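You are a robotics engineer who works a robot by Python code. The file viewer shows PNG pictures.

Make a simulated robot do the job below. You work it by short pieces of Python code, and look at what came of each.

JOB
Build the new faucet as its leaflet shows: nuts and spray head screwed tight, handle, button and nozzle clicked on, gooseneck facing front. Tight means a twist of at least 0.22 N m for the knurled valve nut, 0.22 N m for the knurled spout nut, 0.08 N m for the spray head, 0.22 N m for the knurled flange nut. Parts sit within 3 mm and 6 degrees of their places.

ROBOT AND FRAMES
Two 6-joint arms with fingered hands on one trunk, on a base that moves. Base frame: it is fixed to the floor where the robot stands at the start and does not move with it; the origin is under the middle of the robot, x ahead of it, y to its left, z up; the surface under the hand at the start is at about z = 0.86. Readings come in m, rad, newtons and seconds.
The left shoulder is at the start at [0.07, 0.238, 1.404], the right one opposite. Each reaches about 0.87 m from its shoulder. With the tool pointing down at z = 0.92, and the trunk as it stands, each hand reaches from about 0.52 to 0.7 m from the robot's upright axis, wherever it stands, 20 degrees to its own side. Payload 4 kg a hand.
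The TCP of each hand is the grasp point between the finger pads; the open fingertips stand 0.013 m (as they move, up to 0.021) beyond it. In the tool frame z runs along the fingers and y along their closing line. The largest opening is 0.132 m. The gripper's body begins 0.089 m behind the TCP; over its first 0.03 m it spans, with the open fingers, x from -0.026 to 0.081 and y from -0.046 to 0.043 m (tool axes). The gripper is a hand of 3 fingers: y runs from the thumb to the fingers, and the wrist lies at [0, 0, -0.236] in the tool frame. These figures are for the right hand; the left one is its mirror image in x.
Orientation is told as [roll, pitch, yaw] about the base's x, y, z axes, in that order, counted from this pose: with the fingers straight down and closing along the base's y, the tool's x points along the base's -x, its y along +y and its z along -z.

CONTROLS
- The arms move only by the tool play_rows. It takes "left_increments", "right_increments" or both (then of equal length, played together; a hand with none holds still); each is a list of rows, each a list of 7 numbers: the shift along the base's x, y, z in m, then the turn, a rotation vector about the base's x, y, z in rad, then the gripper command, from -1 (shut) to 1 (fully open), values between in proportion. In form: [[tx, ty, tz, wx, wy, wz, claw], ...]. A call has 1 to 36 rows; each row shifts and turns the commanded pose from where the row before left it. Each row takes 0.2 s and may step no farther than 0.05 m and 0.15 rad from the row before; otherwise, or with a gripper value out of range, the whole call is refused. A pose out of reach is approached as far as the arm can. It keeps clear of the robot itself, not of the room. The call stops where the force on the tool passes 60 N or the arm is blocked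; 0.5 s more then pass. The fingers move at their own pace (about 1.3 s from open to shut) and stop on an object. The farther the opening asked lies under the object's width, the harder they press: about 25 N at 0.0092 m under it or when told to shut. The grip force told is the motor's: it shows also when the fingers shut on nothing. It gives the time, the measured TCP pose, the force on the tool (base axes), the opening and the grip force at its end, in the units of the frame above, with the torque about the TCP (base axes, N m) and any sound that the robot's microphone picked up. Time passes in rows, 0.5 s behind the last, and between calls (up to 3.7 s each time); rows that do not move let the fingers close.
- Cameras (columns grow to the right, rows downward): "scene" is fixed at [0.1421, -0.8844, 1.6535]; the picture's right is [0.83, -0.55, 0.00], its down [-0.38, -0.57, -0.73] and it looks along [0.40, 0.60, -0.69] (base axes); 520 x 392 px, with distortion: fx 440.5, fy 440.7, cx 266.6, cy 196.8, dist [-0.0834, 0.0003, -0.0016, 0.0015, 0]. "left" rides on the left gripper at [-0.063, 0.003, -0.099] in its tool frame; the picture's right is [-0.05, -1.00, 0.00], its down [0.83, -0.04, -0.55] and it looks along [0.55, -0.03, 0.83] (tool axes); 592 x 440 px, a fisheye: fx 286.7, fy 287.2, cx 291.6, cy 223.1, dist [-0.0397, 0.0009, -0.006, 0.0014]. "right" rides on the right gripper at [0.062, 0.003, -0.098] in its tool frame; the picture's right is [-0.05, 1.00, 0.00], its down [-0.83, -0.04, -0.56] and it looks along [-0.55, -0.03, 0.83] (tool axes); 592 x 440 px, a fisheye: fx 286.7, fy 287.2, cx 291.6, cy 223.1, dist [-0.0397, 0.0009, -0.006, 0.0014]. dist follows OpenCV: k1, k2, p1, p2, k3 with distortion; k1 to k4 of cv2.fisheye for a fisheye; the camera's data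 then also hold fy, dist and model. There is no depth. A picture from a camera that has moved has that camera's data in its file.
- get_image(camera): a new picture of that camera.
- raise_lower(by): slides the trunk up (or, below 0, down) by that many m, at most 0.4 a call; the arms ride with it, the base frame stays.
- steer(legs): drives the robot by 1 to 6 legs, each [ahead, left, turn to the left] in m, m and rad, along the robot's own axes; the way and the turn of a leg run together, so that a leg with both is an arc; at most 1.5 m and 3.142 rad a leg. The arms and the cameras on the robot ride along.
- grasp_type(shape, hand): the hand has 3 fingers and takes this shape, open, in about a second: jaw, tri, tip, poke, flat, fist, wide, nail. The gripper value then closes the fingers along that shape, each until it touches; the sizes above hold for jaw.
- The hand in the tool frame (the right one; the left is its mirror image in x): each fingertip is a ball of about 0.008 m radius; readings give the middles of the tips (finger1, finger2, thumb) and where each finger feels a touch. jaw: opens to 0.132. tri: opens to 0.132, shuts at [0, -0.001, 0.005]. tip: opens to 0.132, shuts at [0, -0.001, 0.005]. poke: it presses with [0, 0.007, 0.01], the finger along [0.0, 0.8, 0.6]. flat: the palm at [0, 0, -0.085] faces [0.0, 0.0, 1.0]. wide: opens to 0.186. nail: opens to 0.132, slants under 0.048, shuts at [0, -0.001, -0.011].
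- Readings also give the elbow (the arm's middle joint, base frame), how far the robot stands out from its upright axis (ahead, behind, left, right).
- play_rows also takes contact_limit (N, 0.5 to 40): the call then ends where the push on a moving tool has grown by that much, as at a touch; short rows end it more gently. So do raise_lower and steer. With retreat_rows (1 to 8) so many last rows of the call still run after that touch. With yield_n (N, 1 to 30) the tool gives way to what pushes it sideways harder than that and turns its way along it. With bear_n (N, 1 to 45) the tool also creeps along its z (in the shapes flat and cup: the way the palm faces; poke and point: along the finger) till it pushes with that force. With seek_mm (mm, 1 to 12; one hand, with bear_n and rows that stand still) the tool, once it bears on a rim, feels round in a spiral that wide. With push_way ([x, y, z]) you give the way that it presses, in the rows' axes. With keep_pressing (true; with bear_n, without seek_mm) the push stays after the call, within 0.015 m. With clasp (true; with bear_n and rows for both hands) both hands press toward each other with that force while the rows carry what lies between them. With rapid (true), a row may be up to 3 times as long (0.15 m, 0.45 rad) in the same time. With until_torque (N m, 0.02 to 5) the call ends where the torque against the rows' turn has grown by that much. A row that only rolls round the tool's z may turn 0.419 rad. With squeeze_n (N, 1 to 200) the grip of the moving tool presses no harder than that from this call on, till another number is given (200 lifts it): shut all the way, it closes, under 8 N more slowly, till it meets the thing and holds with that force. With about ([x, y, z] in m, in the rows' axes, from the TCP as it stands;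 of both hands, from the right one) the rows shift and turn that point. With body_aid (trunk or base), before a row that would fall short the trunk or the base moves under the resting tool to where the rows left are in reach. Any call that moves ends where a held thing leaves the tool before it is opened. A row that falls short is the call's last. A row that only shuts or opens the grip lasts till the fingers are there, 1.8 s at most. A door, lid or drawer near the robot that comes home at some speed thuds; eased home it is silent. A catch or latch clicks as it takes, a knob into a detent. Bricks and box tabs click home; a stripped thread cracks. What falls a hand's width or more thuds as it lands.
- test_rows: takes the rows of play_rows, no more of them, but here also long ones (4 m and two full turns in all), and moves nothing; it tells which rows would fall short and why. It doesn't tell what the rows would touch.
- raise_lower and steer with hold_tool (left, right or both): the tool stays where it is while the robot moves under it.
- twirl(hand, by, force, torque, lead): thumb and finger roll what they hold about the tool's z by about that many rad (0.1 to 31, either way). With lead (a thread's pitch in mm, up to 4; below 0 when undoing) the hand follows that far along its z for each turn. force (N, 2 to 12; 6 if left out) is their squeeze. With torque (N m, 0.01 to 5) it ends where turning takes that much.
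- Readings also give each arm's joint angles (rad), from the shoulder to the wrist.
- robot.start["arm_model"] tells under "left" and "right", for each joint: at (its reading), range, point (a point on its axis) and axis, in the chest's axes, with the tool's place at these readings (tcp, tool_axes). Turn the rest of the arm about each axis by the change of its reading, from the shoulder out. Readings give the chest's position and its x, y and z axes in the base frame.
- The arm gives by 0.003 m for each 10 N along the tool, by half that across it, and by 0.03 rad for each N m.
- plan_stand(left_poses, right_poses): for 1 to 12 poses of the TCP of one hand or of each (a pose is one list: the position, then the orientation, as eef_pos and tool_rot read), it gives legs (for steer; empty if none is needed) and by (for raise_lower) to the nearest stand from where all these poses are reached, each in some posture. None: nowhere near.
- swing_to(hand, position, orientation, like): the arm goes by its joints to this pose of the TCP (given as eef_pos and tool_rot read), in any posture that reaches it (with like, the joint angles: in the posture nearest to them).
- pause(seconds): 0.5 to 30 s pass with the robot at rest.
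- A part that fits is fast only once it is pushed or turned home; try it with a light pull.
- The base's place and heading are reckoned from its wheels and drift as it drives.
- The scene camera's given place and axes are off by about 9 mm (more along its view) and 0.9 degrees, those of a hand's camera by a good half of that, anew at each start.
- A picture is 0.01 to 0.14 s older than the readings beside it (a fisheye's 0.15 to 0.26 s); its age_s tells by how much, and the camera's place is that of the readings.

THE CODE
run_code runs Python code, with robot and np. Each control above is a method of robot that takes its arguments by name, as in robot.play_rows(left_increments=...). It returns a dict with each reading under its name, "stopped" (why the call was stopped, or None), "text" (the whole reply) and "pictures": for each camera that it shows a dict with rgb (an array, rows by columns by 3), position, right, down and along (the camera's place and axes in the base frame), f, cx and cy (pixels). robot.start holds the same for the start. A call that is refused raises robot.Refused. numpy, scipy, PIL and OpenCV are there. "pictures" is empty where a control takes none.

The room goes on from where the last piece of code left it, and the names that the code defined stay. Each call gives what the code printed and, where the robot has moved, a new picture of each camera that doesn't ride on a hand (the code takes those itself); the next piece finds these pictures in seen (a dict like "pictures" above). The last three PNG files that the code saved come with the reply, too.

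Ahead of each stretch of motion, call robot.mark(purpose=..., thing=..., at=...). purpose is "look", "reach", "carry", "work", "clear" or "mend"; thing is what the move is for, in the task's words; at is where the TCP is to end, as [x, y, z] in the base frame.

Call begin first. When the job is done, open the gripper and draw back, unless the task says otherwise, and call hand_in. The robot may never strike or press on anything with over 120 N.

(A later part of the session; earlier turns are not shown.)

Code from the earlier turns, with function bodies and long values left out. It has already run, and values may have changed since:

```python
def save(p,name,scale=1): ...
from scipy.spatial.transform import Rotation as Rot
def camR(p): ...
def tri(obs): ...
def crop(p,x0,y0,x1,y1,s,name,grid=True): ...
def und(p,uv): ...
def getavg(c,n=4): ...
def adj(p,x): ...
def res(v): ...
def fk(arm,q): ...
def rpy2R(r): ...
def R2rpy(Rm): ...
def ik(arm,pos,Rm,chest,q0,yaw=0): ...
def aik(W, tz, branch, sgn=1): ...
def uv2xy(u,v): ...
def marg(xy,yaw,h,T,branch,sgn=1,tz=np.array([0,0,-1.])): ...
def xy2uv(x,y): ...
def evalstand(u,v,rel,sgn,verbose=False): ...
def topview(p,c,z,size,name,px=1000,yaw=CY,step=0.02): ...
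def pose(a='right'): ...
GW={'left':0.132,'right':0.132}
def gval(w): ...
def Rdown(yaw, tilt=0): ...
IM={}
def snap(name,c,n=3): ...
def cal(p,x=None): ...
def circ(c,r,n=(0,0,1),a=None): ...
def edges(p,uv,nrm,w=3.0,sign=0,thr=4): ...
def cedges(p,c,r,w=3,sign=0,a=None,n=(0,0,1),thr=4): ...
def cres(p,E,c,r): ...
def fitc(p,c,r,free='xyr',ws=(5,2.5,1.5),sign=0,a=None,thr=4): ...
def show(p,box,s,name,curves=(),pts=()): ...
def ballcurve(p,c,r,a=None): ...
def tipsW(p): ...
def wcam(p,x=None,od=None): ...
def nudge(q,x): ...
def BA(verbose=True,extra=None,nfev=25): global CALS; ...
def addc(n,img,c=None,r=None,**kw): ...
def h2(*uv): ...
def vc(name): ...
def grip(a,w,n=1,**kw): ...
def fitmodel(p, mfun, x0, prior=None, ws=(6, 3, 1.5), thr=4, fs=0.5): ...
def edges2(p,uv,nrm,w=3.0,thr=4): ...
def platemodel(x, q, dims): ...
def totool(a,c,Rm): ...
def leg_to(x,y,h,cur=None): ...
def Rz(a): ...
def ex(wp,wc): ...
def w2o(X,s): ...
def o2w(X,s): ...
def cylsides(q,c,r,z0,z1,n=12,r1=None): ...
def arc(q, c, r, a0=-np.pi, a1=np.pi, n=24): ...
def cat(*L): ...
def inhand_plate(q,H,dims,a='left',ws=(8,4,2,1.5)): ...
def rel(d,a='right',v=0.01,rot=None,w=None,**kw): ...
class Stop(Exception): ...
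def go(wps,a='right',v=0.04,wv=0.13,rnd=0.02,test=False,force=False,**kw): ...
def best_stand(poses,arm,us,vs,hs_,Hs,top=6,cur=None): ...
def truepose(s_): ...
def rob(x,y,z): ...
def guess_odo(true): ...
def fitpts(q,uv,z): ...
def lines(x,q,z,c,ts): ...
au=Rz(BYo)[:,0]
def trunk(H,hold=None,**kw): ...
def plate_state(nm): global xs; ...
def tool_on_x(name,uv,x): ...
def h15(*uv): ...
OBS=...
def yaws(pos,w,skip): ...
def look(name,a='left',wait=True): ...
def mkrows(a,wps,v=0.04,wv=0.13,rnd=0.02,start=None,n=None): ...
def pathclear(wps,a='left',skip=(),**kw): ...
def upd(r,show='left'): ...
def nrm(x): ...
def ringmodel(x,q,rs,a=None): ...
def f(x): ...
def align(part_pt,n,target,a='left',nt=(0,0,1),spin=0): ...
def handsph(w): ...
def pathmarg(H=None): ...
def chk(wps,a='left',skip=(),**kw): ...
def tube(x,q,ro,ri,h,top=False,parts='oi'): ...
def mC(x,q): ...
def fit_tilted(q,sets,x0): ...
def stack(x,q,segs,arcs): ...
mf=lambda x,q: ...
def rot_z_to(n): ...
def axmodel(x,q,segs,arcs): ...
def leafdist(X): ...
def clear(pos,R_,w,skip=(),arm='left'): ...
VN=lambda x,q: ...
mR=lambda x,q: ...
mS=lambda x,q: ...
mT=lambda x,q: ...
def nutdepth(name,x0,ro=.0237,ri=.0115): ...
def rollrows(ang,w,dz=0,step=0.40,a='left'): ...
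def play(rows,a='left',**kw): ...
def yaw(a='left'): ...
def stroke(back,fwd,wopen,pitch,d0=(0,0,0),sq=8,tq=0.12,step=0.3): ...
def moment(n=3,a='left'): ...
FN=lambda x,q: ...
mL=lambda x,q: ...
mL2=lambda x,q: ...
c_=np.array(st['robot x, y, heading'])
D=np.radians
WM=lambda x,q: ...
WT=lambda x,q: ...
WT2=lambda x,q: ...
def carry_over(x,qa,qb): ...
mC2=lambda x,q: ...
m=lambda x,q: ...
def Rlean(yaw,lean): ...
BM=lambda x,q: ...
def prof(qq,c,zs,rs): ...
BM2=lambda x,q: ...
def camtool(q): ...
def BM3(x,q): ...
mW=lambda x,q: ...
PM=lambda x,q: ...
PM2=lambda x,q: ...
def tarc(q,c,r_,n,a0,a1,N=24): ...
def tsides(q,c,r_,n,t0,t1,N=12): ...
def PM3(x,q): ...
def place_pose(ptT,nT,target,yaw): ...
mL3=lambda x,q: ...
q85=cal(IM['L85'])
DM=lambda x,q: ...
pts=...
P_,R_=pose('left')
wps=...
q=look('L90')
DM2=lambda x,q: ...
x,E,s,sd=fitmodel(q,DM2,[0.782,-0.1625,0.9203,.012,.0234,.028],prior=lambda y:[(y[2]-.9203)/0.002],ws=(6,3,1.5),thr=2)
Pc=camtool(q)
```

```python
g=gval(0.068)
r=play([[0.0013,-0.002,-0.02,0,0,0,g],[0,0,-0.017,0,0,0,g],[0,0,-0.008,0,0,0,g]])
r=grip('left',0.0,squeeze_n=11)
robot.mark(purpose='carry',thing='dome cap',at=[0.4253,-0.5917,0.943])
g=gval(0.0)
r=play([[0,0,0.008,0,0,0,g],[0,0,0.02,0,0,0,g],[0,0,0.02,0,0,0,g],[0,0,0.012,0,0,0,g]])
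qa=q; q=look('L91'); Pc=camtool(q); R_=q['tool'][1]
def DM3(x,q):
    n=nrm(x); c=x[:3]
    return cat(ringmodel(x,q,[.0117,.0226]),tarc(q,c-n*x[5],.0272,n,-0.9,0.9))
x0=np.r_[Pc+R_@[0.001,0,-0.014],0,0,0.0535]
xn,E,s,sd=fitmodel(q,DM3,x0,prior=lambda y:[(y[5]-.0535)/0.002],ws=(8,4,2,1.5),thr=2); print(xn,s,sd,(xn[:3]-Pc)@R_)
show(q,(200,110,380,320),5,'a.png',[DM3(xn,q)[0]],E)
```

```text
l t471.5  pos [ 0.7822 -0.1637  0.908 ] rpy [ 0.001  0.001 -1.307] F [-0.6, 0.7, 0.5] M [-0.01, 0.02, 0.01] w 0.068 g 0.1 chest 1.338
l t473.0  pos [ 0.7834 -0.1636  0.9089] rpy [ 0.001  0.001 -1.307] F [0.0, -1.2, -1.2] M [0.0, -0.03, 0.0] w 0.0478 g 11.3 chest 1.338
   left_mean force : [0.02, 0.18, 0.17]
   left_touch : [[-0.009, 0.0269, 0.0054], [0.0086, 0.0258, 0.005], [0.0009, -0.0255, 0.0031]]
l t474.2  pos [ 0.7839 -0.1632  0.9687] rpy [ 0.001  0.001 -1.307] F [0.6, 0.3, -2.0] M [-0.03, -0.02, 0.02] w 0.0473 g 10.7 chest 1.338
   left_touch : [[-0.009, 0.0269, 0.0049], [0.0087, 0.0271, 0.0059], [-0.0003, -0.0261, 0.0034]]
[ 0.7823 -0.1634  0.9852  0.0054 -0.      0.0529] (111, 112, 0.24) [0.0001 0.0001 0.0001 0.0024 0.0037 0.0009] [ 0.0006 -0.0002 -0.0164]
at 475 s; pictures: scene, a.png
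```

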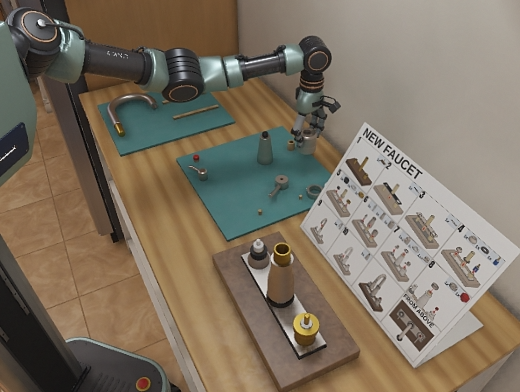

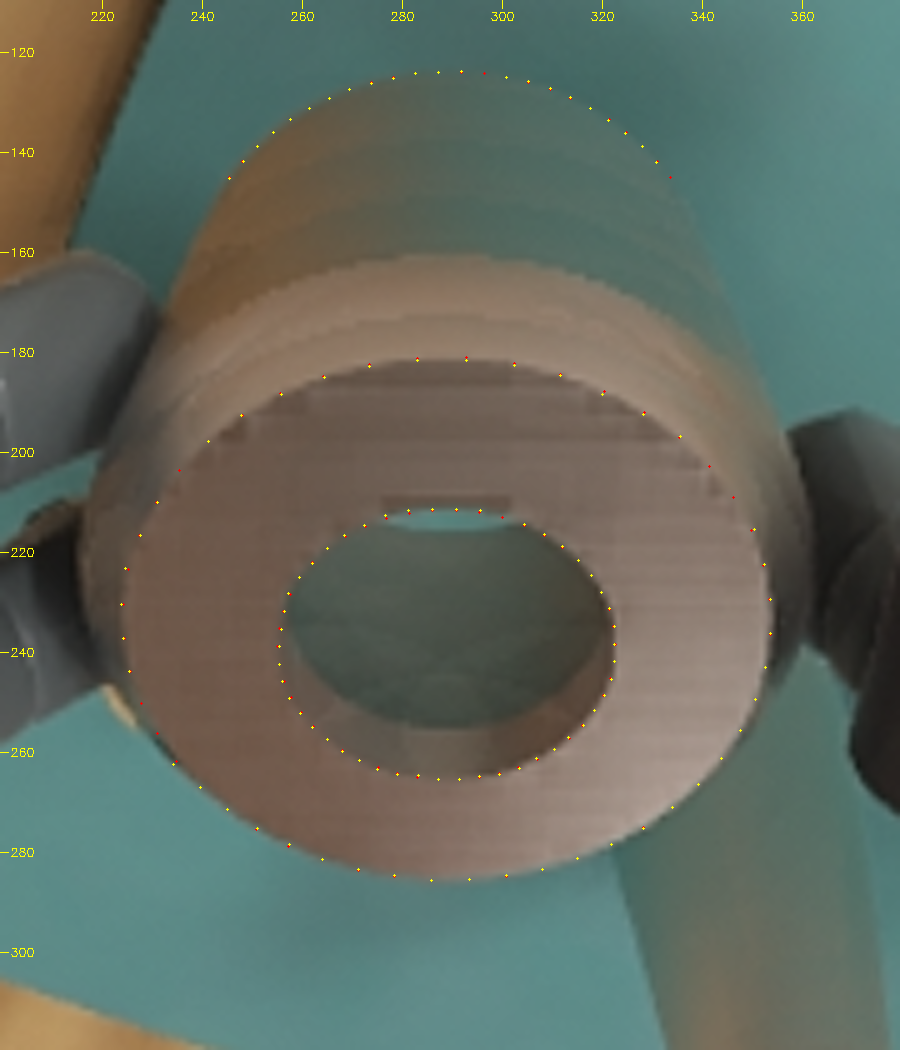

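```python
OBS.pop('dome',None)
Re=Rz(D(-30))@R_
wps=[(np.array([0.66,-0.26,1.0]),Rz(D(-8))@R_,0.047),(np.array([0.572,-0.42,1.0]),Rz(D(-18))@R_,0.047),(np.array([0.535,-0.555,1.022]),Rz(D(-26))@R_,0.047),(np.array([0.4253,-0.592,1.03]),Re,0.047),(np.array([0.4253,-0.592,1.005]),Re,0.047)]
GW['left']=0.047; chk(wps,v=0.03,rnd=0.012); print([clear(p,R__,0.047) for p,R__,w in mkrows.path]); GW['left']=0
wps=[(a,b,0.0) for a,b,c in wps]
go(wps,'left',v=0.03,rnd=0.012,test=True)
print([(int(1000*np.hypot(*(p[:2]-[0.4253,-0.592]))),int(1000*(p[2]-0.0365-0.9745))) for p,_,_ in mkrows.path][-8:])
```

```text
clear [78, 74, 66, 55, 56, 66, 45, 32, 38, 47, 57, 66, 54, 36, 26, 31, 38, 38, 47, 47, 42, 32]
reach [39, 49, 36, 24, 11, 0, -6, -11, -14, -14, -12, -8, -1, 8, 21, 27, 16, 21, 26, 29, 26, 26]
[(0.078, 'spray'), (0.074, 'handle'), (0.066, 'leaflet'), (0.055, 'leaflet'), (0.056, 'leaflet'), (0.066, 'leaflet'), (0.045, 'leaflet'), (0.032, 'leaflet'), (0.038, 'leaflet'), (0.047, 'leaflet'), (0.057, 'leaflet'), (0.066, 'leaflet'), (0.054, 'pC'), (0.036, 'pC'), (0.026, 'pC'), (0.031, 'pC'), (0.038, 'pC'), (0.038, 'pC'), (0.047, 'pR'), (0.047, 'pR'), (0.042, 'pR'), (0.032, 'pR')]
22 left hand would fall short: row 7, 8, 9, 10, 12 (row 7: joint 5 at its end (1 is at the shoulder); short by 0.011 m and 0.017 rad; another posture of the arm reaches the last pose; with body_aid the robot looks for a place from which the rows are in reach)
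left fingertips at the last pose, as now bent (base frame): [[0.451, -0.613, 1.0], [0.458, -0.59, 1.0], [0.392, -0.585, 1.001]]
[(149, 3), (128, 7), (107, 11), (77, 13), (47, 15), (18, 17), (0, 7), (0, -6)]
at 475 s; pictures: scene
```

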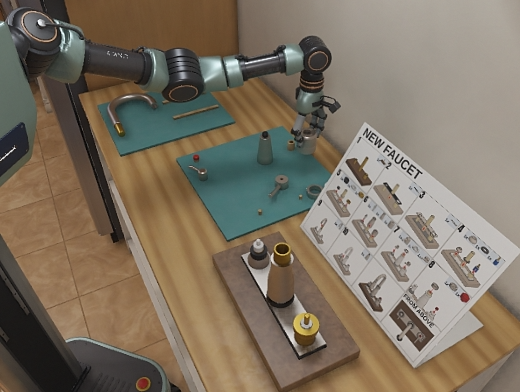

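```python
sh=np.array([0.2075,-0.034])
def leanout(p,R0,a):
    o=np.r_[p[:2]-sh,0]; o/=np.linalg.norm(o); return Rot.from_rotvec(np.cross([0,0,-1.],o)*a).as_matrix()@R0
best=[]
rng=np.random.default_rng(0)
base=np.array([[0.66,-0.25,0.995],[0.572,-0.40,1.0],[0.545,-0.555,1.02]])
def mk(B,le,ya):
    return [(B[0],leanout(B[0],Rz(D(ya[0]))@R_,D(le[0])),0.047),(B[1],leanout(B[1],Rz(D(ya[1]))@R_,D(le[1])),0.047),(B[2],leanout(B[2],Rz(D(ya[2]))@R_,D(le[2])),0.047),(np.array([0.4253,-0.592,1.03]),Re,0.047),(np.array([0.4253,-0.592,1.005]),Re,0.047)]
GW['left']=0.047
cur=(base,[5,8,2],[-10,-20,-27]); 
def score(c):
    mkrows('left',mk(*c),v=0.03,rnd=0.012); cl=min(clear(p,R__,0.047,skip=('pR',))[0] for p,R__,w in mkrows.path); m=pathmarg().min()
    return min(cl,0.045)+min(m-0.008,0)*3,cl,m
sc=score(cur)
for i in range(150):
    c=(cur[0]+rng.normal(0,0.006,(3,3)),np.clip(cur[1]+rng.normal(0,1,3),0,10),np.clip(cur[2]+rng.normal(0,2,3),-45,0)); s=score(c)
    if s[0]>sc[0]: cur,sc=c,s
print(cur,sc)
wps=mk(*cur); chk(wps,v=0.03,rnd=0.012); GW['left']=0
wps=[(a,b,0.0) for a,b,c in wps]; go(wps,'left',v=0.03,rnd=0.012,test=True)
print([(int(1000*np.hypot(*(p[:2]-[0.4253,-0.592]))),int(1000*(p[2]-0.0365-0.9745))) for p,_,_ in mkrows.path][-8:])
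```

```text
(array([[ 0.6324, -0.2651,  0.9988],
       [ 0.5683, -0.394 ,  0.9766],
       [ 0.5597, -0.5477,  1.0573]]), array([6.3008, 9.6578, 0.    ]), array([ -8.6559, -20.5886, -27.787 ])) (0.044, 0.044, np.float64(0.008776733408148218))
clear [77, 72, 73, 66, 70, 81, 67, 51, 46, 52, 58, 54, 67, 55, 44, 45, 57, 62, 49, 44, 49, 51, 42, 32]
reach [42, 55, 47, 40, 32, 23, 14, 10, 8, 10, 14, 16, 11, 9, 11, 17, 27, 12, 18, 24, 27, 29, 26, 26]
24 every row is in reach
left fingertips at the last pose, as now bent (base frame): [[0.451, -0.612, 1.0], [0.458, -0.59, 1.0], [0.393, -0.584, 1.001]]
[(148, 37), (131, 44), (103, 38), (74, 33), (45, 27), (17, 22), (0, 7), (0, -6)]
at 475 s; pictures: scene
```

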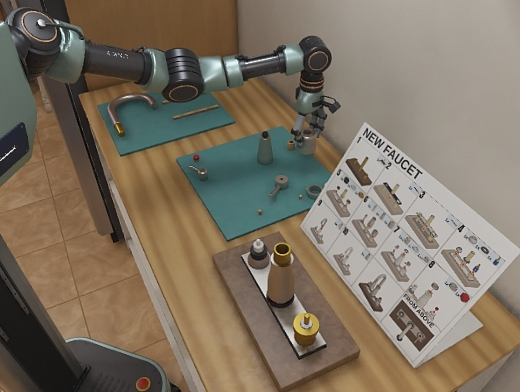

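```python
B=cur[0].copy(); B[0,2]=0.98; B[1,2]=0.978; B[2,2]=1.05
wps=[(a,b,0.0) for a,b,c in mk(B,cur[1],cur[2])]
GW['left']=0.047; chk(mk(B,cur[1],cur[2]),v=0.03,rnd=0.012); GW['left']=0
r=go(wps,'left',v=0.03,rnd=0.012)
qa=q; xa=xn.copy(); q=look('L92')
xn,E,s,sd=fitmodel(q,DM3,np.r_[carry_over(xa,qa,q),xa[5]],prior=lambda y:[(y[5]-xa[5])/0.0003],ws=(4,2,1.5),thr=2); print(xn,s)
show(q,(200,60,380,320),4,'a.png',[DM3(xn,q)[0],circ([0.4253,-0.5917,0.903],.02),circ([0.4253,-0.5917,0.946],.0237)],E)
```

```text
clear [76, 67, 66, 63, 65, 68, 63, 45, 41, 49, 57, 55, 66, 54, 43, 43, 54, 58, 46, 43, 49, 50, 42, 32]
reach [41, 58, 51, 46, 39, 32, 24, 18, 14, 13, 14, 15, 11, 10, 13, 20, 26, 12, 18, 23, 27, 30, 26, 26]
l t480.6  pos [ 0.4248 -0.5921  1.006 ] rpy [ 0.002  0.001 -1.828] F [-0.1, -0.1, -1.6] M [0.02, 0.01, -0.02] w 0.0471 g 11.1 chest 1.339
   left_touch : [[-0.008, 0.0259, 0.0053], [0.009, 0.0274, 0.0049], [-0.0004, -0.0261, 0.0044]]
[ 0.4248 -0.5923  1.0203  0.0028  0.0044  0.0529] (114, 115, 0.24)
at 481 s; pictures: scene, a.png
```

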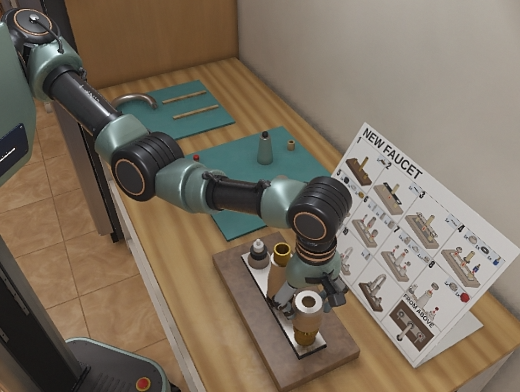

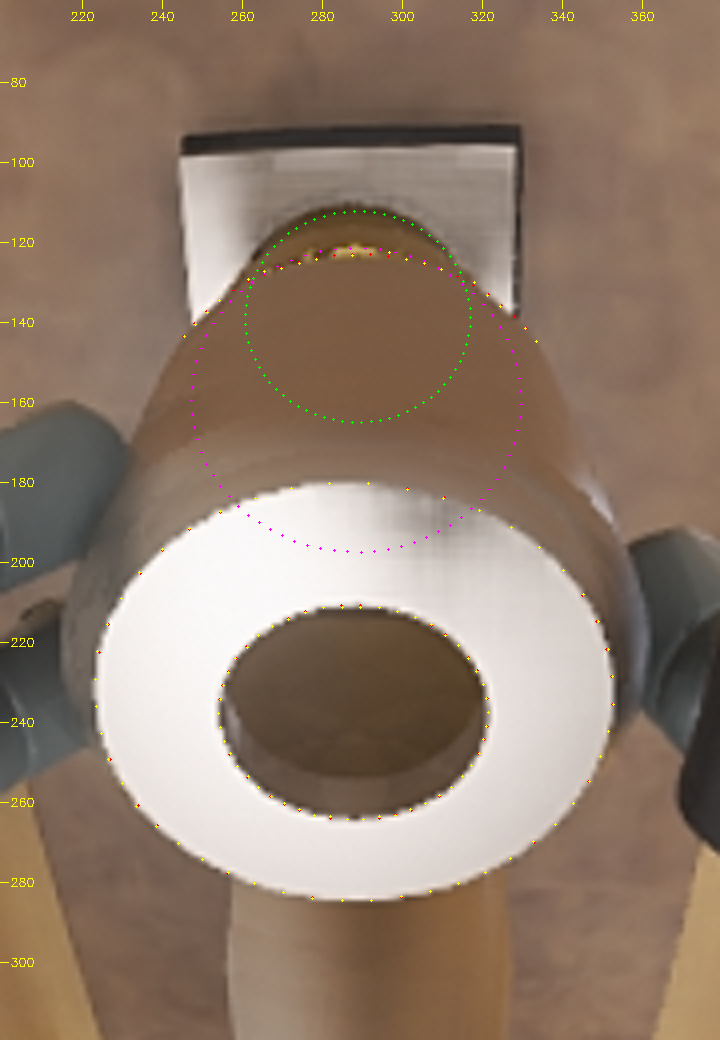

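```python
q61=cal(IM['L61'])
VM=lambda x,q: cat(arc(q,x[:3],x[3],-1.0,1.0),arc(q,x[:3],x[3],np.pi-1.0,np.pi+1.0),arc(q,[x[0],x[1],x[2]-x[4]],x[3],-1.0,1.0))
x,E,s,sd=fitmodel(q61,VM,[0.4255,-0.592,0.946,.0237,.014],prior=lambda y:[(y[3]-.0237)/0.0001],ws=(6,3,1.5)); print(x,s,sd)
show(q61,(200,100,380,300),4,'b.png',[VM(x,q61)[0]],E)
zb=x[2]-x[4]
m=lambda y,q: arc(q,[y[0],y[1],zb],.0237,-0.85,0.85)
xr,E2,s,sd=fitmodel(q,m,[0.4253,-0.5917],ws=(4,2,1.5)); print(xr,s,sd)
bot=xn[:3]-nrm(xn)*xn[5]; print(bot,xr-bot[:2])
show(q,(235,85,345,150),9,'a.png',[m(xr,q)[0]],E2)
```

```text
[ 0.4247 -0.5925  0.9466  0.0237  0.0152] (53, 55, 0.25) [0.0001 0.0001 0.0003 0.0001 0.0003]
[ 0.4263 -0.5935] (10, 13, 0.38) [0.0003 0.0002]
[ 0.4247 -0.5925  0.9674] [ 0.0016 -0.001 ]
at 481 s; pictures: b.png, a.png
```

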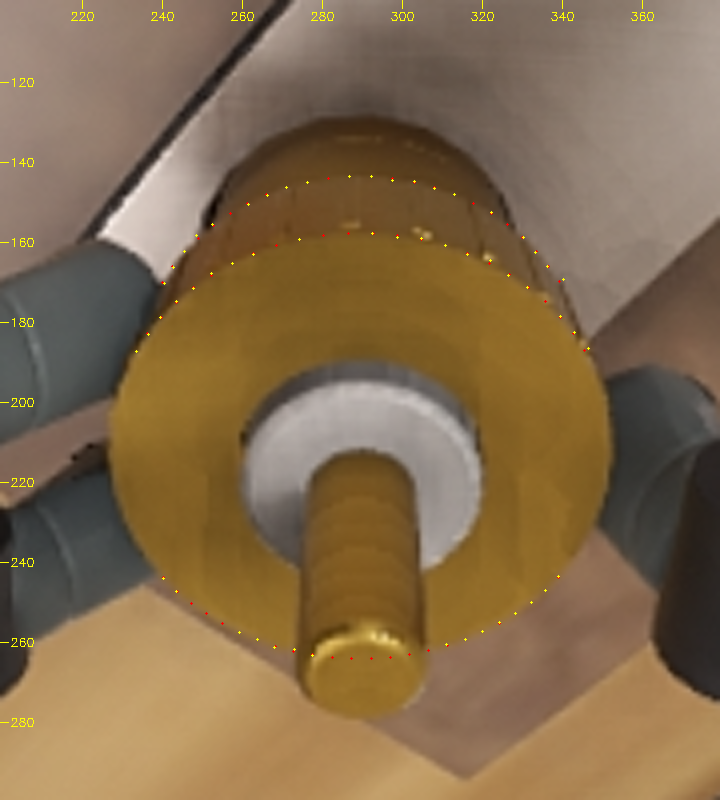

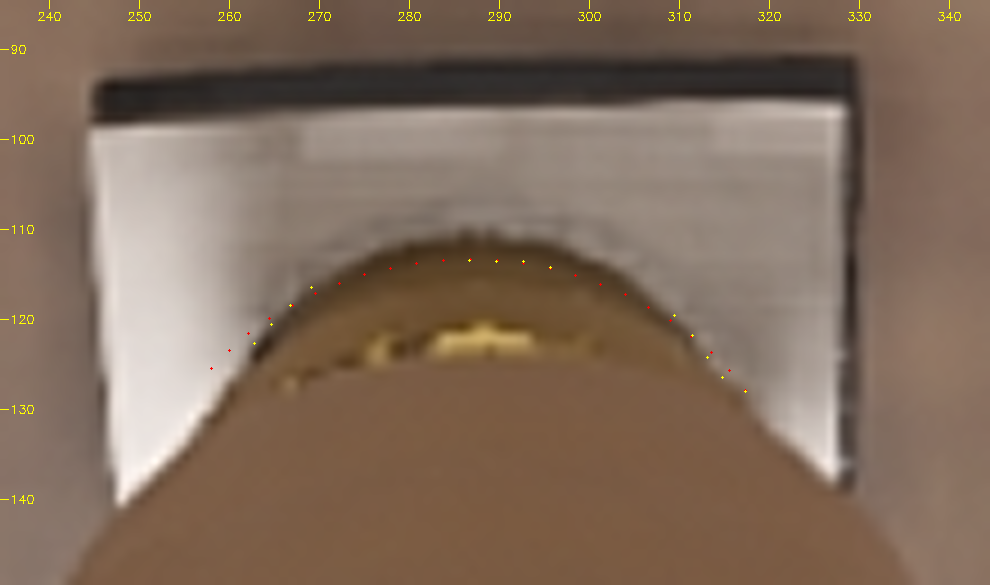

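```python
m=lambda y,q: arc(q,[0.4247,-0.5925,.903],y[0],-1.0,1.0)
rr,E,s,sd=fitmodel(q61,m,[.02],ws=(5,2,1.5)); print(rr,s)
m=lambda y,q: arc(q,[y[0],y[1],.903],rr[0],-1.1,1.1)
xr,E2,s,sd=fitmodel(q,m,[0.4253,-0.5917],ws=(3,2,1.5)); print(xr,s,sd,xr-bot[:2])
show(q,(235,85,345,150),9,'a.png',[m(xr,q)[0],arc(q,[xr[0],xr[1],.9466],.0237,-.6,.6)[0]],E2)
```

```text
[0.0219] (19, 21, 0.37)
[ 0.4265 -0.5912] (23, 23, 0.23) [0.0002 0.0001] [0.0018 0.0013]
at 481 s; pictures: a.png
```

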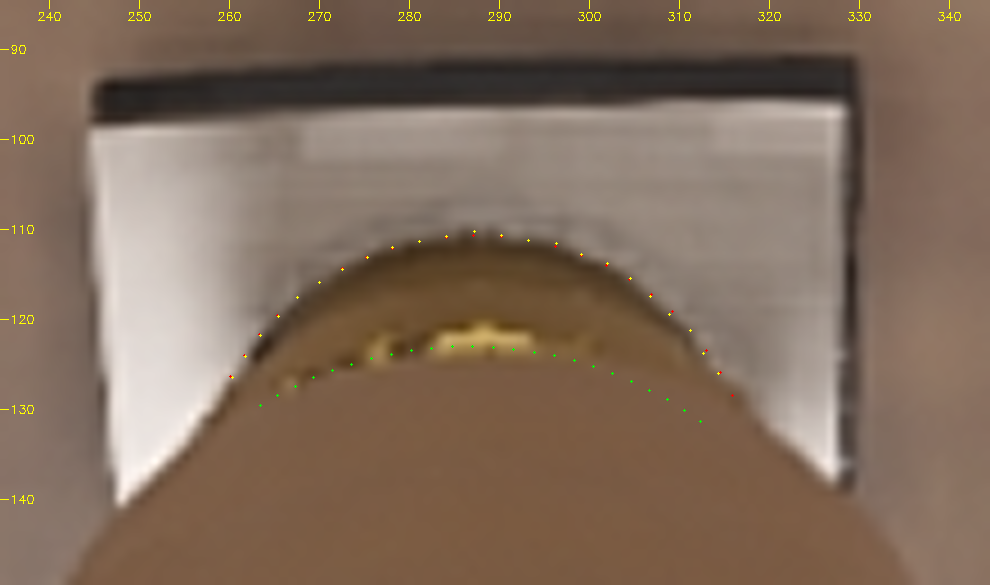

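```python
rows=[[0.0007,0.0004,-0.005,0,0,0,g]]*2+[[0,0,-0.005,0,0,0,g]]+[[0,0,-0.0025,0,0,0,g]]*4+[[0,0,-0.005,0,0,0,g]]*7+[[0,0,-0.0025,0,0,0,g]]*4
r=play(rows,contact_limit=3.5)
qa=q; xa=xn.copy(); q=look('L93')
xn,E,s,sd=fitmodel(q,DM3,np.r_[carry_over(xa,qa,q),xa[5]],prior=lambda y:[(y[5]-xa[5])/0.0003],ws=(4,2,1.5),thr=2); print(xn,s)
show(q,(200,60,380,320),4,'a.png',[DM3(xn,q)[0]],E)
```

```text
l t485.1 STOP stopped in row 18 (left hand): the force on the tool changed by as much as was asked; the commanded pose now l pos [ 0.4273 -0.5932  0.9426] rpy [ 0.002  0.001 -1.828] F [-0.4, 0.0, -1.8] M [0.02, 0.03, 0.04] w 0.0471 g 11.3 chest 1.339
   left_touch : [[-0.0081, 0.0256, 0.0059], [0.0086, 0.0268, 0.0054], [0.0002, -0.0257, 0.0032]]
[ 0.4264 -0.5923  0.9584 -0.0033 -0.0036  0.0529] (111, 112, 0.24)
at 486 s; pictures: scene, a.png
```

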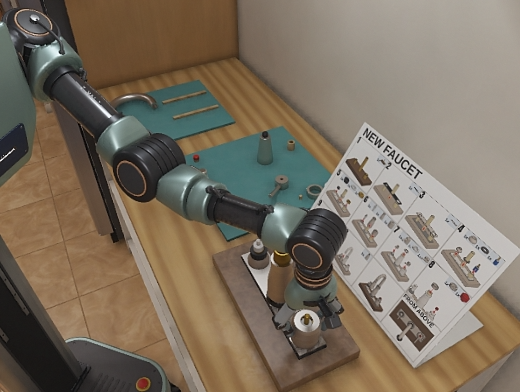

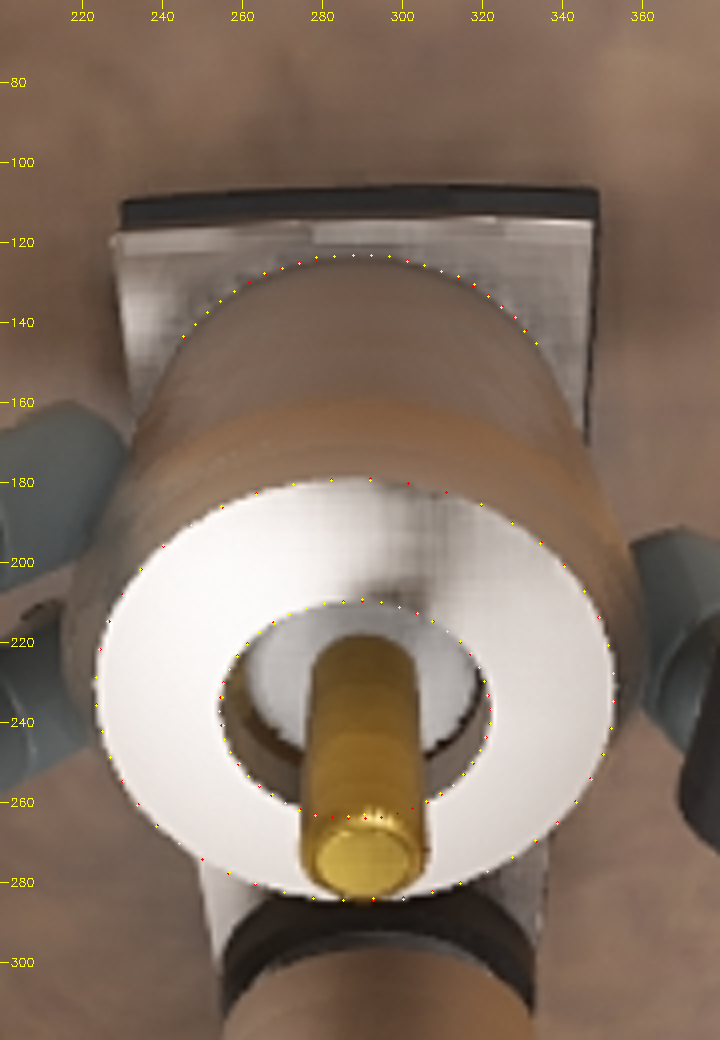

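```python
SM=lambda x,q: cat(cylsides(q,x,x[3],x[2]-0.02,x[2]-0.003),arc(q,[x[0],x[1],x[2]-.001],x[3],np.pi-1.3,np.pi+1.3),arc(q,[x[0],x[1],x[2]-x[4]],x[3],-1.2,1.2))
xs,E,s,sd=fitmodel(q,SM,[0.4255,-0.592,0.9745,.0048,.0235],prior=lambda y:[(y[3]-.0048)/0.00005],ws=(4,2,1.5)); print(xs,s,sd,xn)
q90=cal(IM['L90']); q79=cal(IM['L79'])
HM=lambda x,q: cat(ringmodel(np.r_[x[:3],0,0],q,[x[3],x[4]]),arc(q,[x[0],x[1],.869],x[5],-0.9,0.9))
for qq in (q90,q79):
    xh,E,s,sd=fitmodel(qq,HM,[0.6776,-0.193,0.894,.0035,.0165,.018],prior=lambda y:[(y[2]-.894)/0.002],ws=(5,3,1.5),thr=3); print(xh,s,sd)
    if qq is q90: show(qq,(410,120,560,205),7,'a.png',[HM(xh,qq)[0]],E)
    else: show(qq,(270,205,370,280),10,'b.png',[HM(xh,qq)[0]],E)
crop(IM['L74'],385,320,445,390,12,'c.png')
```

```text
[ 0.4254 -0.5934  0.9776  0.0048  0.0231] (67, 69, 0.26) [0.0001 0.0006 0.0006 0.     0.0004] [ 0.4264 -0.5923  0.9584 -0.0033 -0.0036  0.0529]
[ 0.6778 -0.1931  0.8937  0.0042  0.0168  0.0174] (112, 114, 0.13) [0.0006 0.0001 0.0008 0.0001 0.0001 0.0005]
[ 0.6761 -0.1949  0.8935  0.004   0.0171  0.0176] (118, 118, 0.16) [0.0011 0.0002 0.001  0.0001 0.0001 0.001 ]
at 486 s; pictures: a.png, b.png, c.png
```

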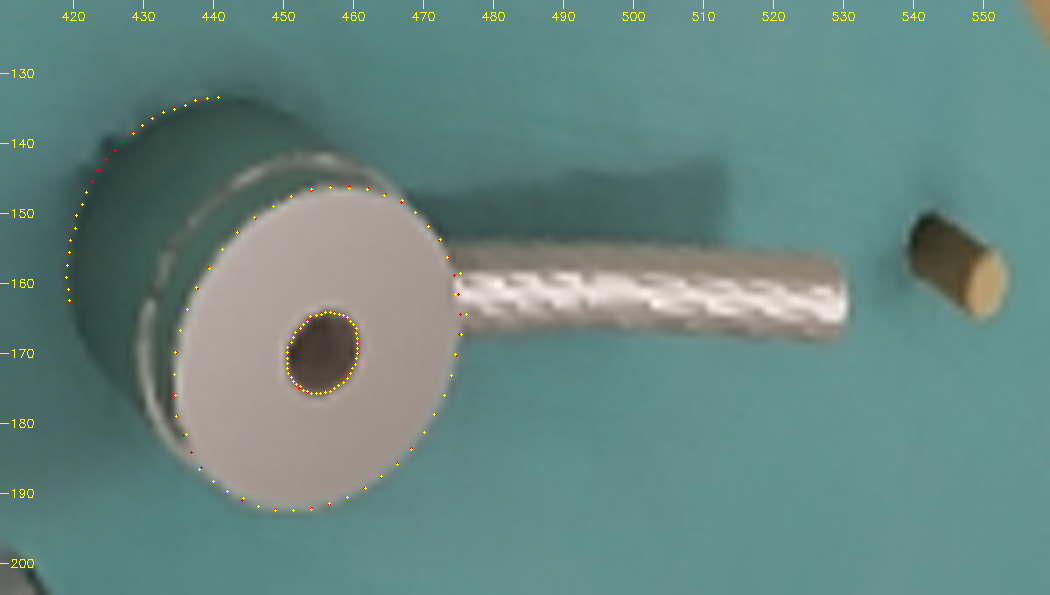

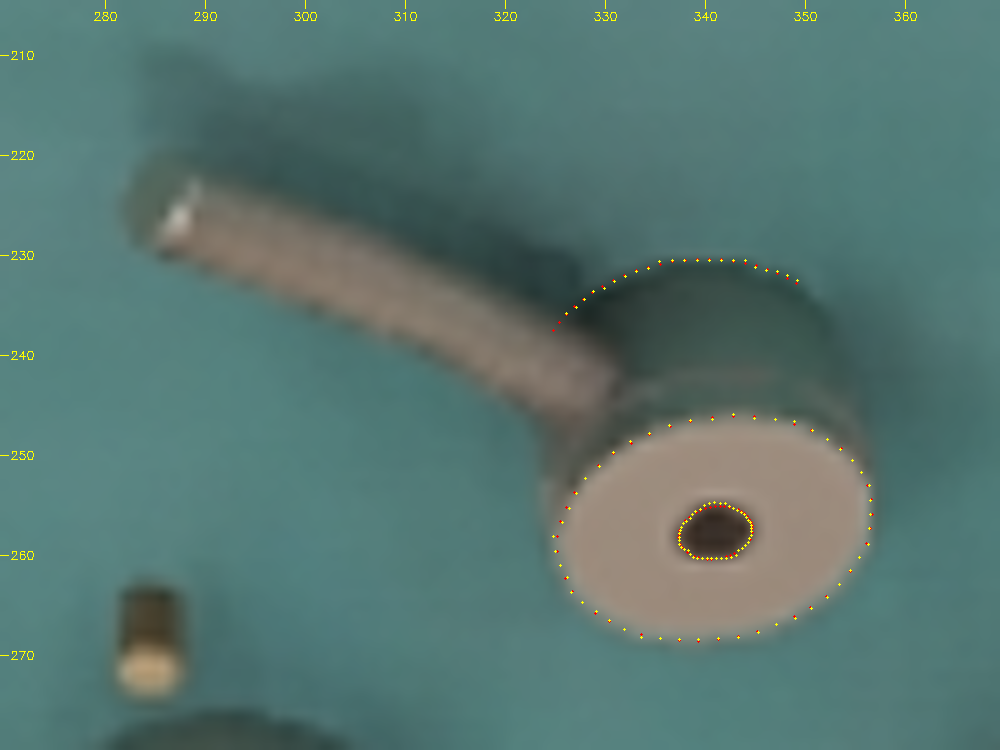

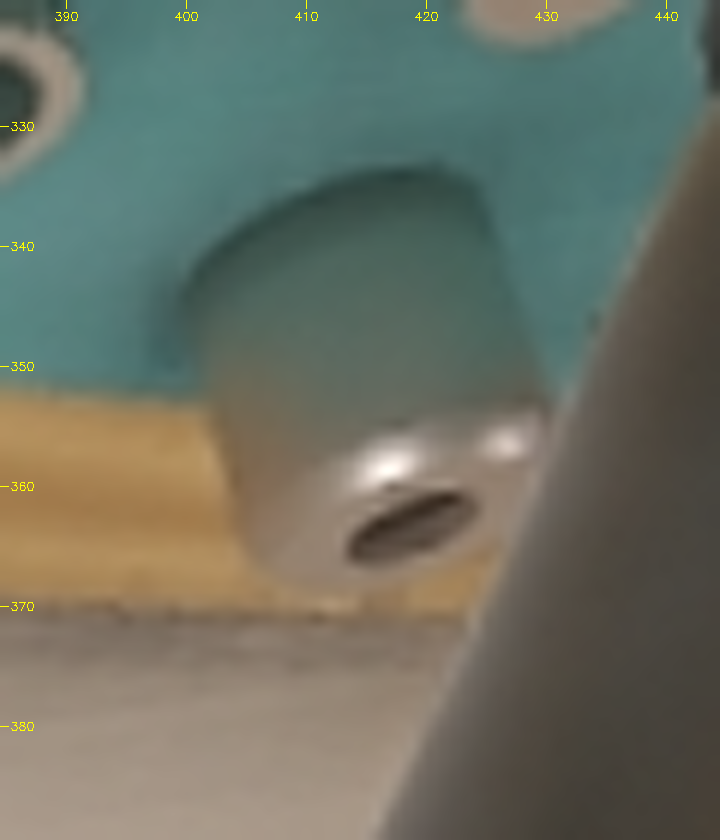

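```python
OBS['pR']=[np.array([0.4258,-0.5925,0.0275,0.957]),np.array([0.4258,-0.5925,0.005,0.977])]
robot.mark(purpose='clear',thing='dome cap',at=[0.427,-0.593,1.01])
r=grip('left',0.064)
q=look('L94',wait=False)
xs,E,s,sd=fitmodel(q,SM,xs,prior=lambda y:[(y[3]-.0048)/0.00005],ws=(4,2,1.5)); 
xdome,E2,s,sd=fitmodel(q,DM3,xn,prior=lambda y:[(y[5]-.0529)/0.0003],ws=(5,2,1.5),thr=2); print(xs,xdome,s)
def optpath(mk,cur,sig,n=150,cap=0.045,skip=(),mm=0.008,v=0.03,wv=0.13,wfix=None,lenw=0.03):
    def score(c):
        W=mk(c); mkrows('left',W,v=v,wv=wv,rnd=0.012); cl=min(clear(p,R__,w if wfix is None else wfix,skip=skip)[0] for p,R__,w in mkrows.path[optpath.i0:optpath.i1]); m=pathmarg().min()
        Pp=np.array([p for p,_,_ in mkrows.path]); L=np.linalg.norm(np.diff(Pp,axis=0),axis=1).sum()
        return min(cl,cap)+min(m-mm,0)*3-lenw*L,cl,m,L
    cur=np.array(cur,float); sc=score(cur)
    for i in range(n):
        c=cur+rng.normal(0,1,cur.shape)*sig*(rng.random(cur.shape)<0.5); s=score(c)
        if s[0]>sc[0]: cur,sc=c,s
    print(cur.round(3).tolist(),np.round(sc,3)); return mk(cur)
optpath.i0=4; optpath.i1=-3
P_,R_=pose('left')
def mk2(c):
    W=[(P_+[0,0,0.065],R_,0.064)]
    for b in c: W.append((b[:3],leanout(b[:3],Rdown(D(b[4])),D(np.clip(b[3],0,10))),0.045))
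    return W+[(np.array([0.677,-0.194,0.928]),Rdown(D(228.6)),0.045)]
wps=optpath(mk2,[[0.545,-0.555,1.02,0,248],[0.568,-0.40,0.975,8,238],[0.63,-0.27,0.96,5,232]],np.array([.006,.006,.006,1,2]),skip=('pR',))
chk(wps,v=0.03,rnd=0.012); go(wps,'left',v=0.03,rnd=0.012,test=True)
```

```text
l t486.7  pos [ 0.4268 -0.5929  0.9424] rpy [ 0.002  0.003 -1.828] F [0.6, 0.4, -0.3] M [0.01, 0.05, -0.01] w 0.0632 g 0.1 chest 1.339
   left_mean force : [-0.08, -0.51, -0.04]
[ 0.4252 -0.5935  0.9776  0.0048  0.0232] [ 0.4262 -0.5925  0.9584 -0.0044 -0.0027  0.0529] (108, 113, 0.2)
[[0.565, -0.546, 1.045, -3.029, 256.249], [0.558, -0.407, 0.978, 8.281, 234.755], [0.624, -0.268, 0.96, 0.805, 233.41]] [0.022 0.04  0.008 0.593]
clear [4, 22, 26, 32, 40, 41, 52, 60, 46, 46, 59, 55, 53, 60, 50, 40, 41, 47, 40, 32, 28, 24]
reach [16, 22, 25, 24, 21, 17, 12, 14, 27, 16, 11, 10, 13, 9, 8, 8, 11, 15, 27, 41, 55, 61]
22 every row is in reach
left fingertips at the last pose, as now bent (base frame): [[0.698, -0.229, 0.922], [0.713, -0.211, 0.922], [0.645, -0.166, 0.924]]
at 487 s; pictures: scene
```

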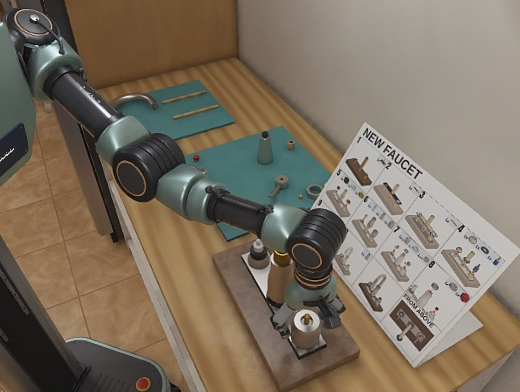

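```python
robot.mark(purpose='reach',thing='handle',at=[0.677,-0.194,0.887])
r=go(wps,'left',v=0.03,rnd=0.012)
q=look('L95')
xh,E,s,sd=fitmodel(q,HM,[0.677,-0.194,0.8935,.004,.017,.0176],prior=lambda y:[(y[2]-.8935)/0.002,(y[4]-.017)/0.0002],ws=(6,3,1.5),thr=3); print(xh,s,sd)
show(q,(190,20,400,260),4,'a.png',[HM(xh,q)[0]],E)
Pc=camtool(q); print(Pc,(xh[:3]-Pc)@q['tool'][1])
```

```text
l t492.1  pos [ 0.676  -0.1926  0.9286] rpy [-0.002 -0.003 -2.298] F [0.2, -0.6, 0.2] M [0.03, -0.03, 0.0] w 0.0452 g 0.1 chest 1.339
[ 0.676  -0.1936  0.8934  0.0043  0.017   0.0179] (81, 87, 0.21) [0.0002 0.0002 0.0006 0.0001 0.0001 0.0003]
[ 0.6756 -0.1929  0.9277] [-0.0001  0.0009  0.0343]
at 493 s; pictures: scene, a.png
```

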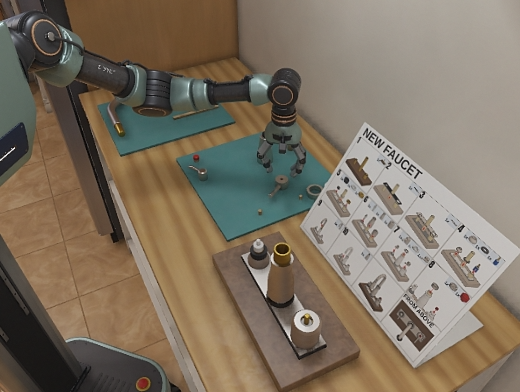

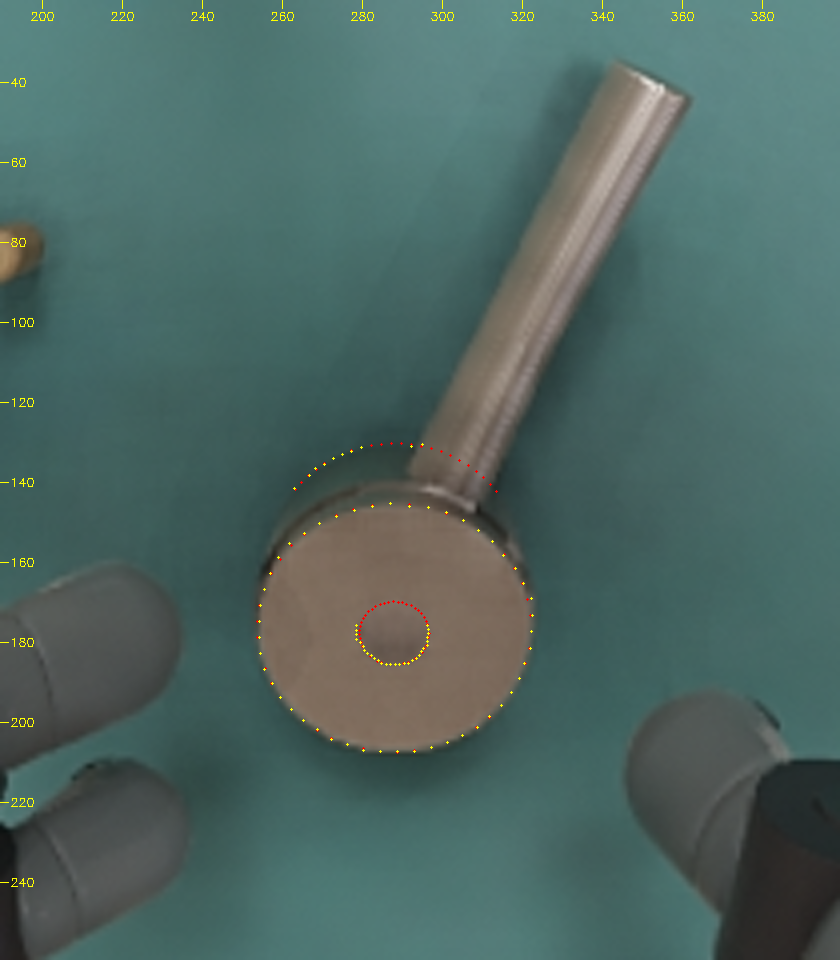

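```python
g=gval(0.042)
r=play([[0.0001,-0.0008,-0.018,0,0,0,g],[0,0,-0.016,0,0,0,g],[0,0,-0.007,0,0,0,g]])
r=grip('left',0.0,squeeze_n=14)
robot.mark(purpose='carry',thing='handle',at=[0.4255,-0.5925,0.977])
g=gval(0.0)
r=play([[0,0,0.008,0,0,0,g],[0,0,0.018,0,0,0,g],[0,0,0.014,0,0,0,g]])
q=look('L96'); Pc=camtool(q); R_=q['tool'][1]
def HM3(x,q):
    n=nrm(x); c=x[:3]
    e1=np.array([np.cos(x[5]),np.sin(x[5]),0]); e1-=n*(e1@n); e1/=np.linalg.norm(e1); e2=np.cross(n,e1)
    ts=np.linspace(0.026,0.070,14); L_=[];T_=[]
    for t in ts:
        cc=c+e1*t+n*(-0.010+(t-0.018)*0.14)
        for sg in(-1,1): L_.append(cc+sg*x[6]*e2); T_.append(e1)
    return cat(ringmodel(x,q,[.017]),tarc(q,c,.0043,n,1.3,5.0,16),tarc(q,c-n*.0245,.0179,n,-0.9,-0.1,8),(np.array(L_),np.array(T_)))
x0=np.r_[Pc+R_@[0.001,0,-0.007],0,0,D(208.6),.005]
xn,E,s,sd=fitmodel(q,HM3,x0,prior=lambda y:[y[3]/0.02,y[4]/0.02],ws=(8,4,2,1.5),thr=2); print(xn,np.degrees(xn[5]),s,sd,(xn[:3]-Pc)@R_)
show(q,(190,30,400,290),4,'a.png',[HM3(xn,q)[0]],E)
```

```text
l t493.7  pos [ 0.6763 -0.1943  0.8876] rpy [-0.002 -0.005 -2.298] F [0.0, 0.5, -0.1] M [-0.04, 0.01, 0.01] w 0.0407 g 0.0 chest 1.339
l t494.8  pos [ 0.6761 -0.1945  0.8871] rpy [-0.002 -0.003 -2.298] F [0.1, -0.5, 0.5] M [0.0, -0.01, 0.02] w 0.026 g 10.0 chest 1.339
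   left_mean force : [0.28, -0.14, 0.14]
   left_touch : [[-0.0083, 0.0152, 0.0045], [0.0092, 0.0165, 0.0062], [0.0004, -0.0156, 0.0033]]
l t495.8  pos [ 0.6748 -0.1956  0.9265] rpy [-0.001 -0.003 -2.298] F [-0.3, 0.0, -1.4] M [0.0, -0.06, 0.0] w 0.0259 g 14.4 chest 1.339
   left_touch : [[-0.0082, 0.0149, 0.005], [0.0094, 0.017, 0.0054], [0.0, -0.0163, 0.0036]]
[ 0.6767 -0.1943  0.9337 -0.01   -0.0003  3.6519  0.005 ] 209.23702801497657 (82, 86, 0.24) [0.0001 0.0001 0.0002 0.007  0.006  0.0023 0.0001] [ 0.0006  0.0003 -0.0073]
at 496 s; pictures: scene, a.png
```

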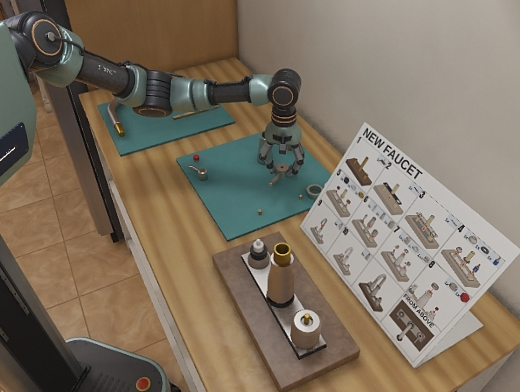

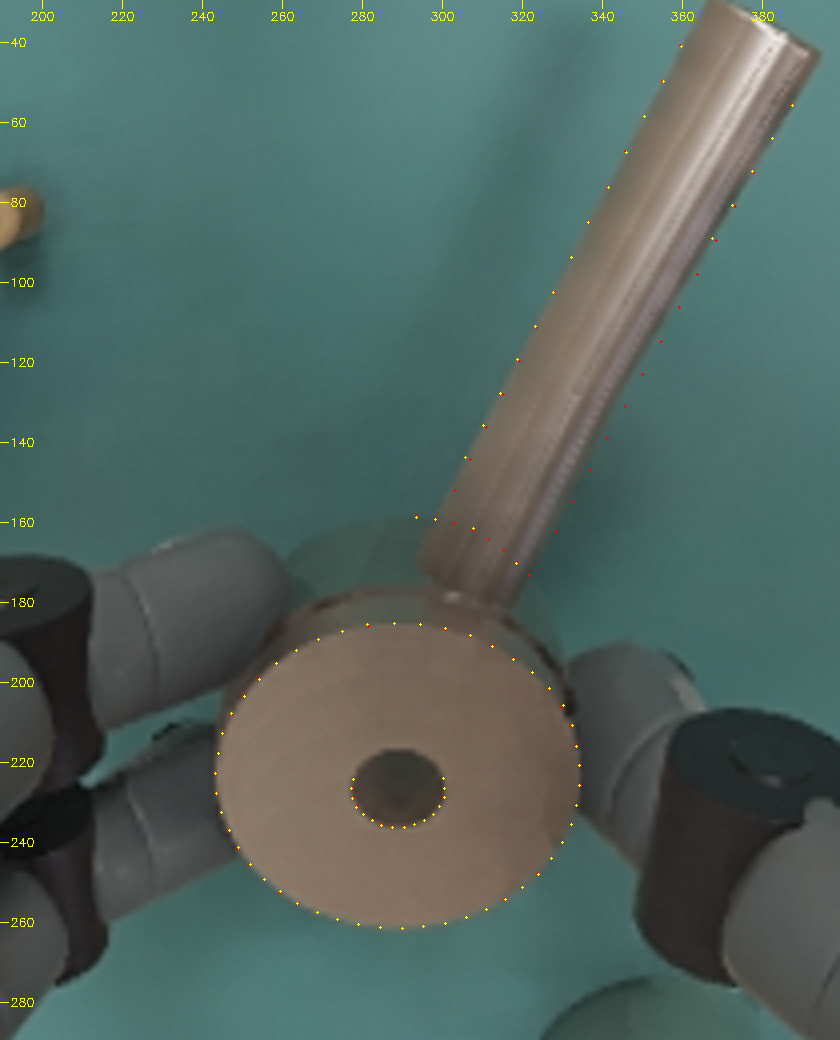

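```python
OBS.pop('handle',None)
xH=xn.copy(); qH=q
e1=np.array([np.cos(xn[5]),np.sin(xn[5]),0])
EXTRA=np.array([np.r_[(xn[:3]+e1*t+[0,0,-0.01+(t-.018)*.14]-Pc)@R_,.006] for t in (0.03,0.045,0.06,0.072)]+[np.r_[(xn[:3]-[0,0,.012]-Pc)@R_,.02]])
if '_hs0' not in globals(): _hs0=handsph
def handsph(w):
    H=_hs0(w)
    return np.r_[H,EXTRA] if len(EXTRA) else H
front=np.degrees(np.arctan2(-au[1],-au[0])); print(front)
nT=nrm(xn)@R_*0.5+np.array([0,0,-0.5]); nT/=np.linalg.norm(nT)
botT=(xn[:3]-nrm(xn)*.0245-Pc)@R_
yawR=np.degrees(R2rpy(R_)[2])+front-np.degrees(xn[5]); print(yawR)
Pe,Re=place_pose(botT,nT,[0.4253,-0.5928,0.986],D(yawR))
def mk3(c):
    W=[]
    for b in c: W.append((b[:3],leanout(b[:3],Rdown(D(b[4])),D(np.clip(b[3],0,10))),0.0))
    return W+[(Pe+[0,0,0.014],Re,0.0),(Pe,Re,0.0)]
optpath.i0=2; optpath.i1=-3
wps=optpath(mk3,[[0.624,-0.268,0.965,2,230],[0.568,-0.407,0.985,8,232],[0.56,-0.56,1.04,0,225]],np.array([.006,.006,.006,1,2]),skip=('pR',),wfix=0.026,n=200)
print([clear(p,R__,0.026) for p,R__,w in (mkrows('left',wps,v=0.03,rnd=0.012) and mkrows.path)]); print((pathmarg()*1000).astype(int)); go(wps,'left',v=0.03,rnd=0.012,test=True)
```

```text
169.85864702618443
-171.04408230985533
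[[0.635, -0.263, 0.944, 3.192, 230.039], [0.582, -0.422, 0.996, 8.459, 229.155], [0.539, -0.564, 1.078, -0.489, 222.043]] [0.018 0.034 0.01  0.548]
[(0.046, 'peg2'), (0.046, 'peg2'), (0.052, 'peg2'), (0.041, 'leaflet'), (0.035, 'leaflet'), (0.034, 'leaflet'), (0.042, 'leaflet'), (0.051, 'leaflet'), (0.06, 'leaflet'), (0.048, 'pC'), (0.037, 'pC'), (0.036, 'pC'), (0.046, 'pC'), (0.06, 'pC'), (0.072, 'pC'), (0.063, 'pC'), (0.046, 'pC'), (0.034, 'pC'), (0.028, 'pC'), (0.013, 'pR'), (0.001, 'pR')]
[57 48 39 30 24 19 16 15 16 13  9  9 12 19 15 13 18 23 26 27 25]
21 every row is in reach
left fingertips at the last pose, as now bent (base frame): [[0.417, -0.612, 0.998], [0.441, -0.611, 0.998], [0.422, -0.57, 0.999]]
at 496 s; pictures: scene
```

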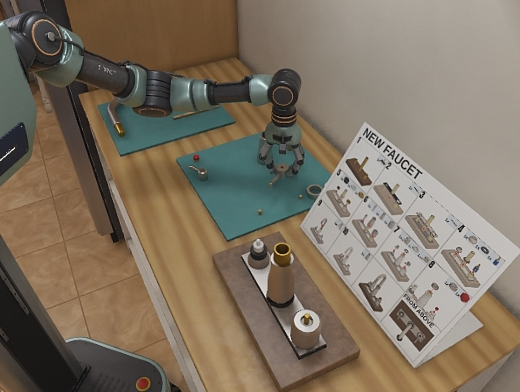

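```python
r=go(wps,'left',v=0.03,rnd=0.012)
def carry_h(xa,qa,qb):
    D_=camR(qb)@camR(qa).T; e=D_@np.array([np.cos(xa[5]),np.sin(xa[5]),0]); return np.r_[carry_over(xa,qa,qb),np.arctan2(e[1],e[0])%(2*np.pi),xa[6:]]
qa=q; xa=xn.copy(); q=look('L97')
xn,E,s,sd=fitmodel(q,HM3,carry_h(xa,qa,q),prior=lambda y:[y[3]/0.02,y[4]/0.02],ws=(4,2,1.5),thr=2); print(xn,np.degrees(xn[5]),s)
DF=lambda x,q: cat(tarc(q,np.r_[x[:2],.958],.0226,np.array([0,0,1.]),-1.7,1.7,30),tarc(q,np.r_[x[:2],.905],.0272,np.array([0,0,1.]),-1.0,1.0,20))
xr,E2,s,sd=fitmodel(q,DF,[0.4262,-0.5925],ws=(4,2,1.5),thr=2); print(xr,s,sd)
bot=xn[:3]-nrm(xn)*.0245; print(bot)
show(q,(190,30,400,290),4,'a.png',[HM3(xn,q)[0],DF(xr,q)[0]],E+E2)
```

```text
l t501.6  pos [ 0.4249 -0.5921  1.0042] rpy [-0.008 -0.005 -2.983] F [-0.5, -0.3, -1.3] M [0.02, 0.0, 0.03] w 0.0259 g 14.2 chest 1.339
   left_touch : [[-0.008, 0.0148, 0.0048], [0.0095, 0.017, 0.0045], [-0.0003, -0.0162, 0.0036]]
[ 0.4257 -0.5916  1.0109  0.     -0.0036  2.9766  0.0046] 170.5457525401929 (86, 89, 0.24)
[ 0.4261 -0.5915] (35, 41, 0.24) [0.0001 0.0001]
[ 0.4257 -0.5916  0.9864]
at 502 s; pictures: scene, a.png
```

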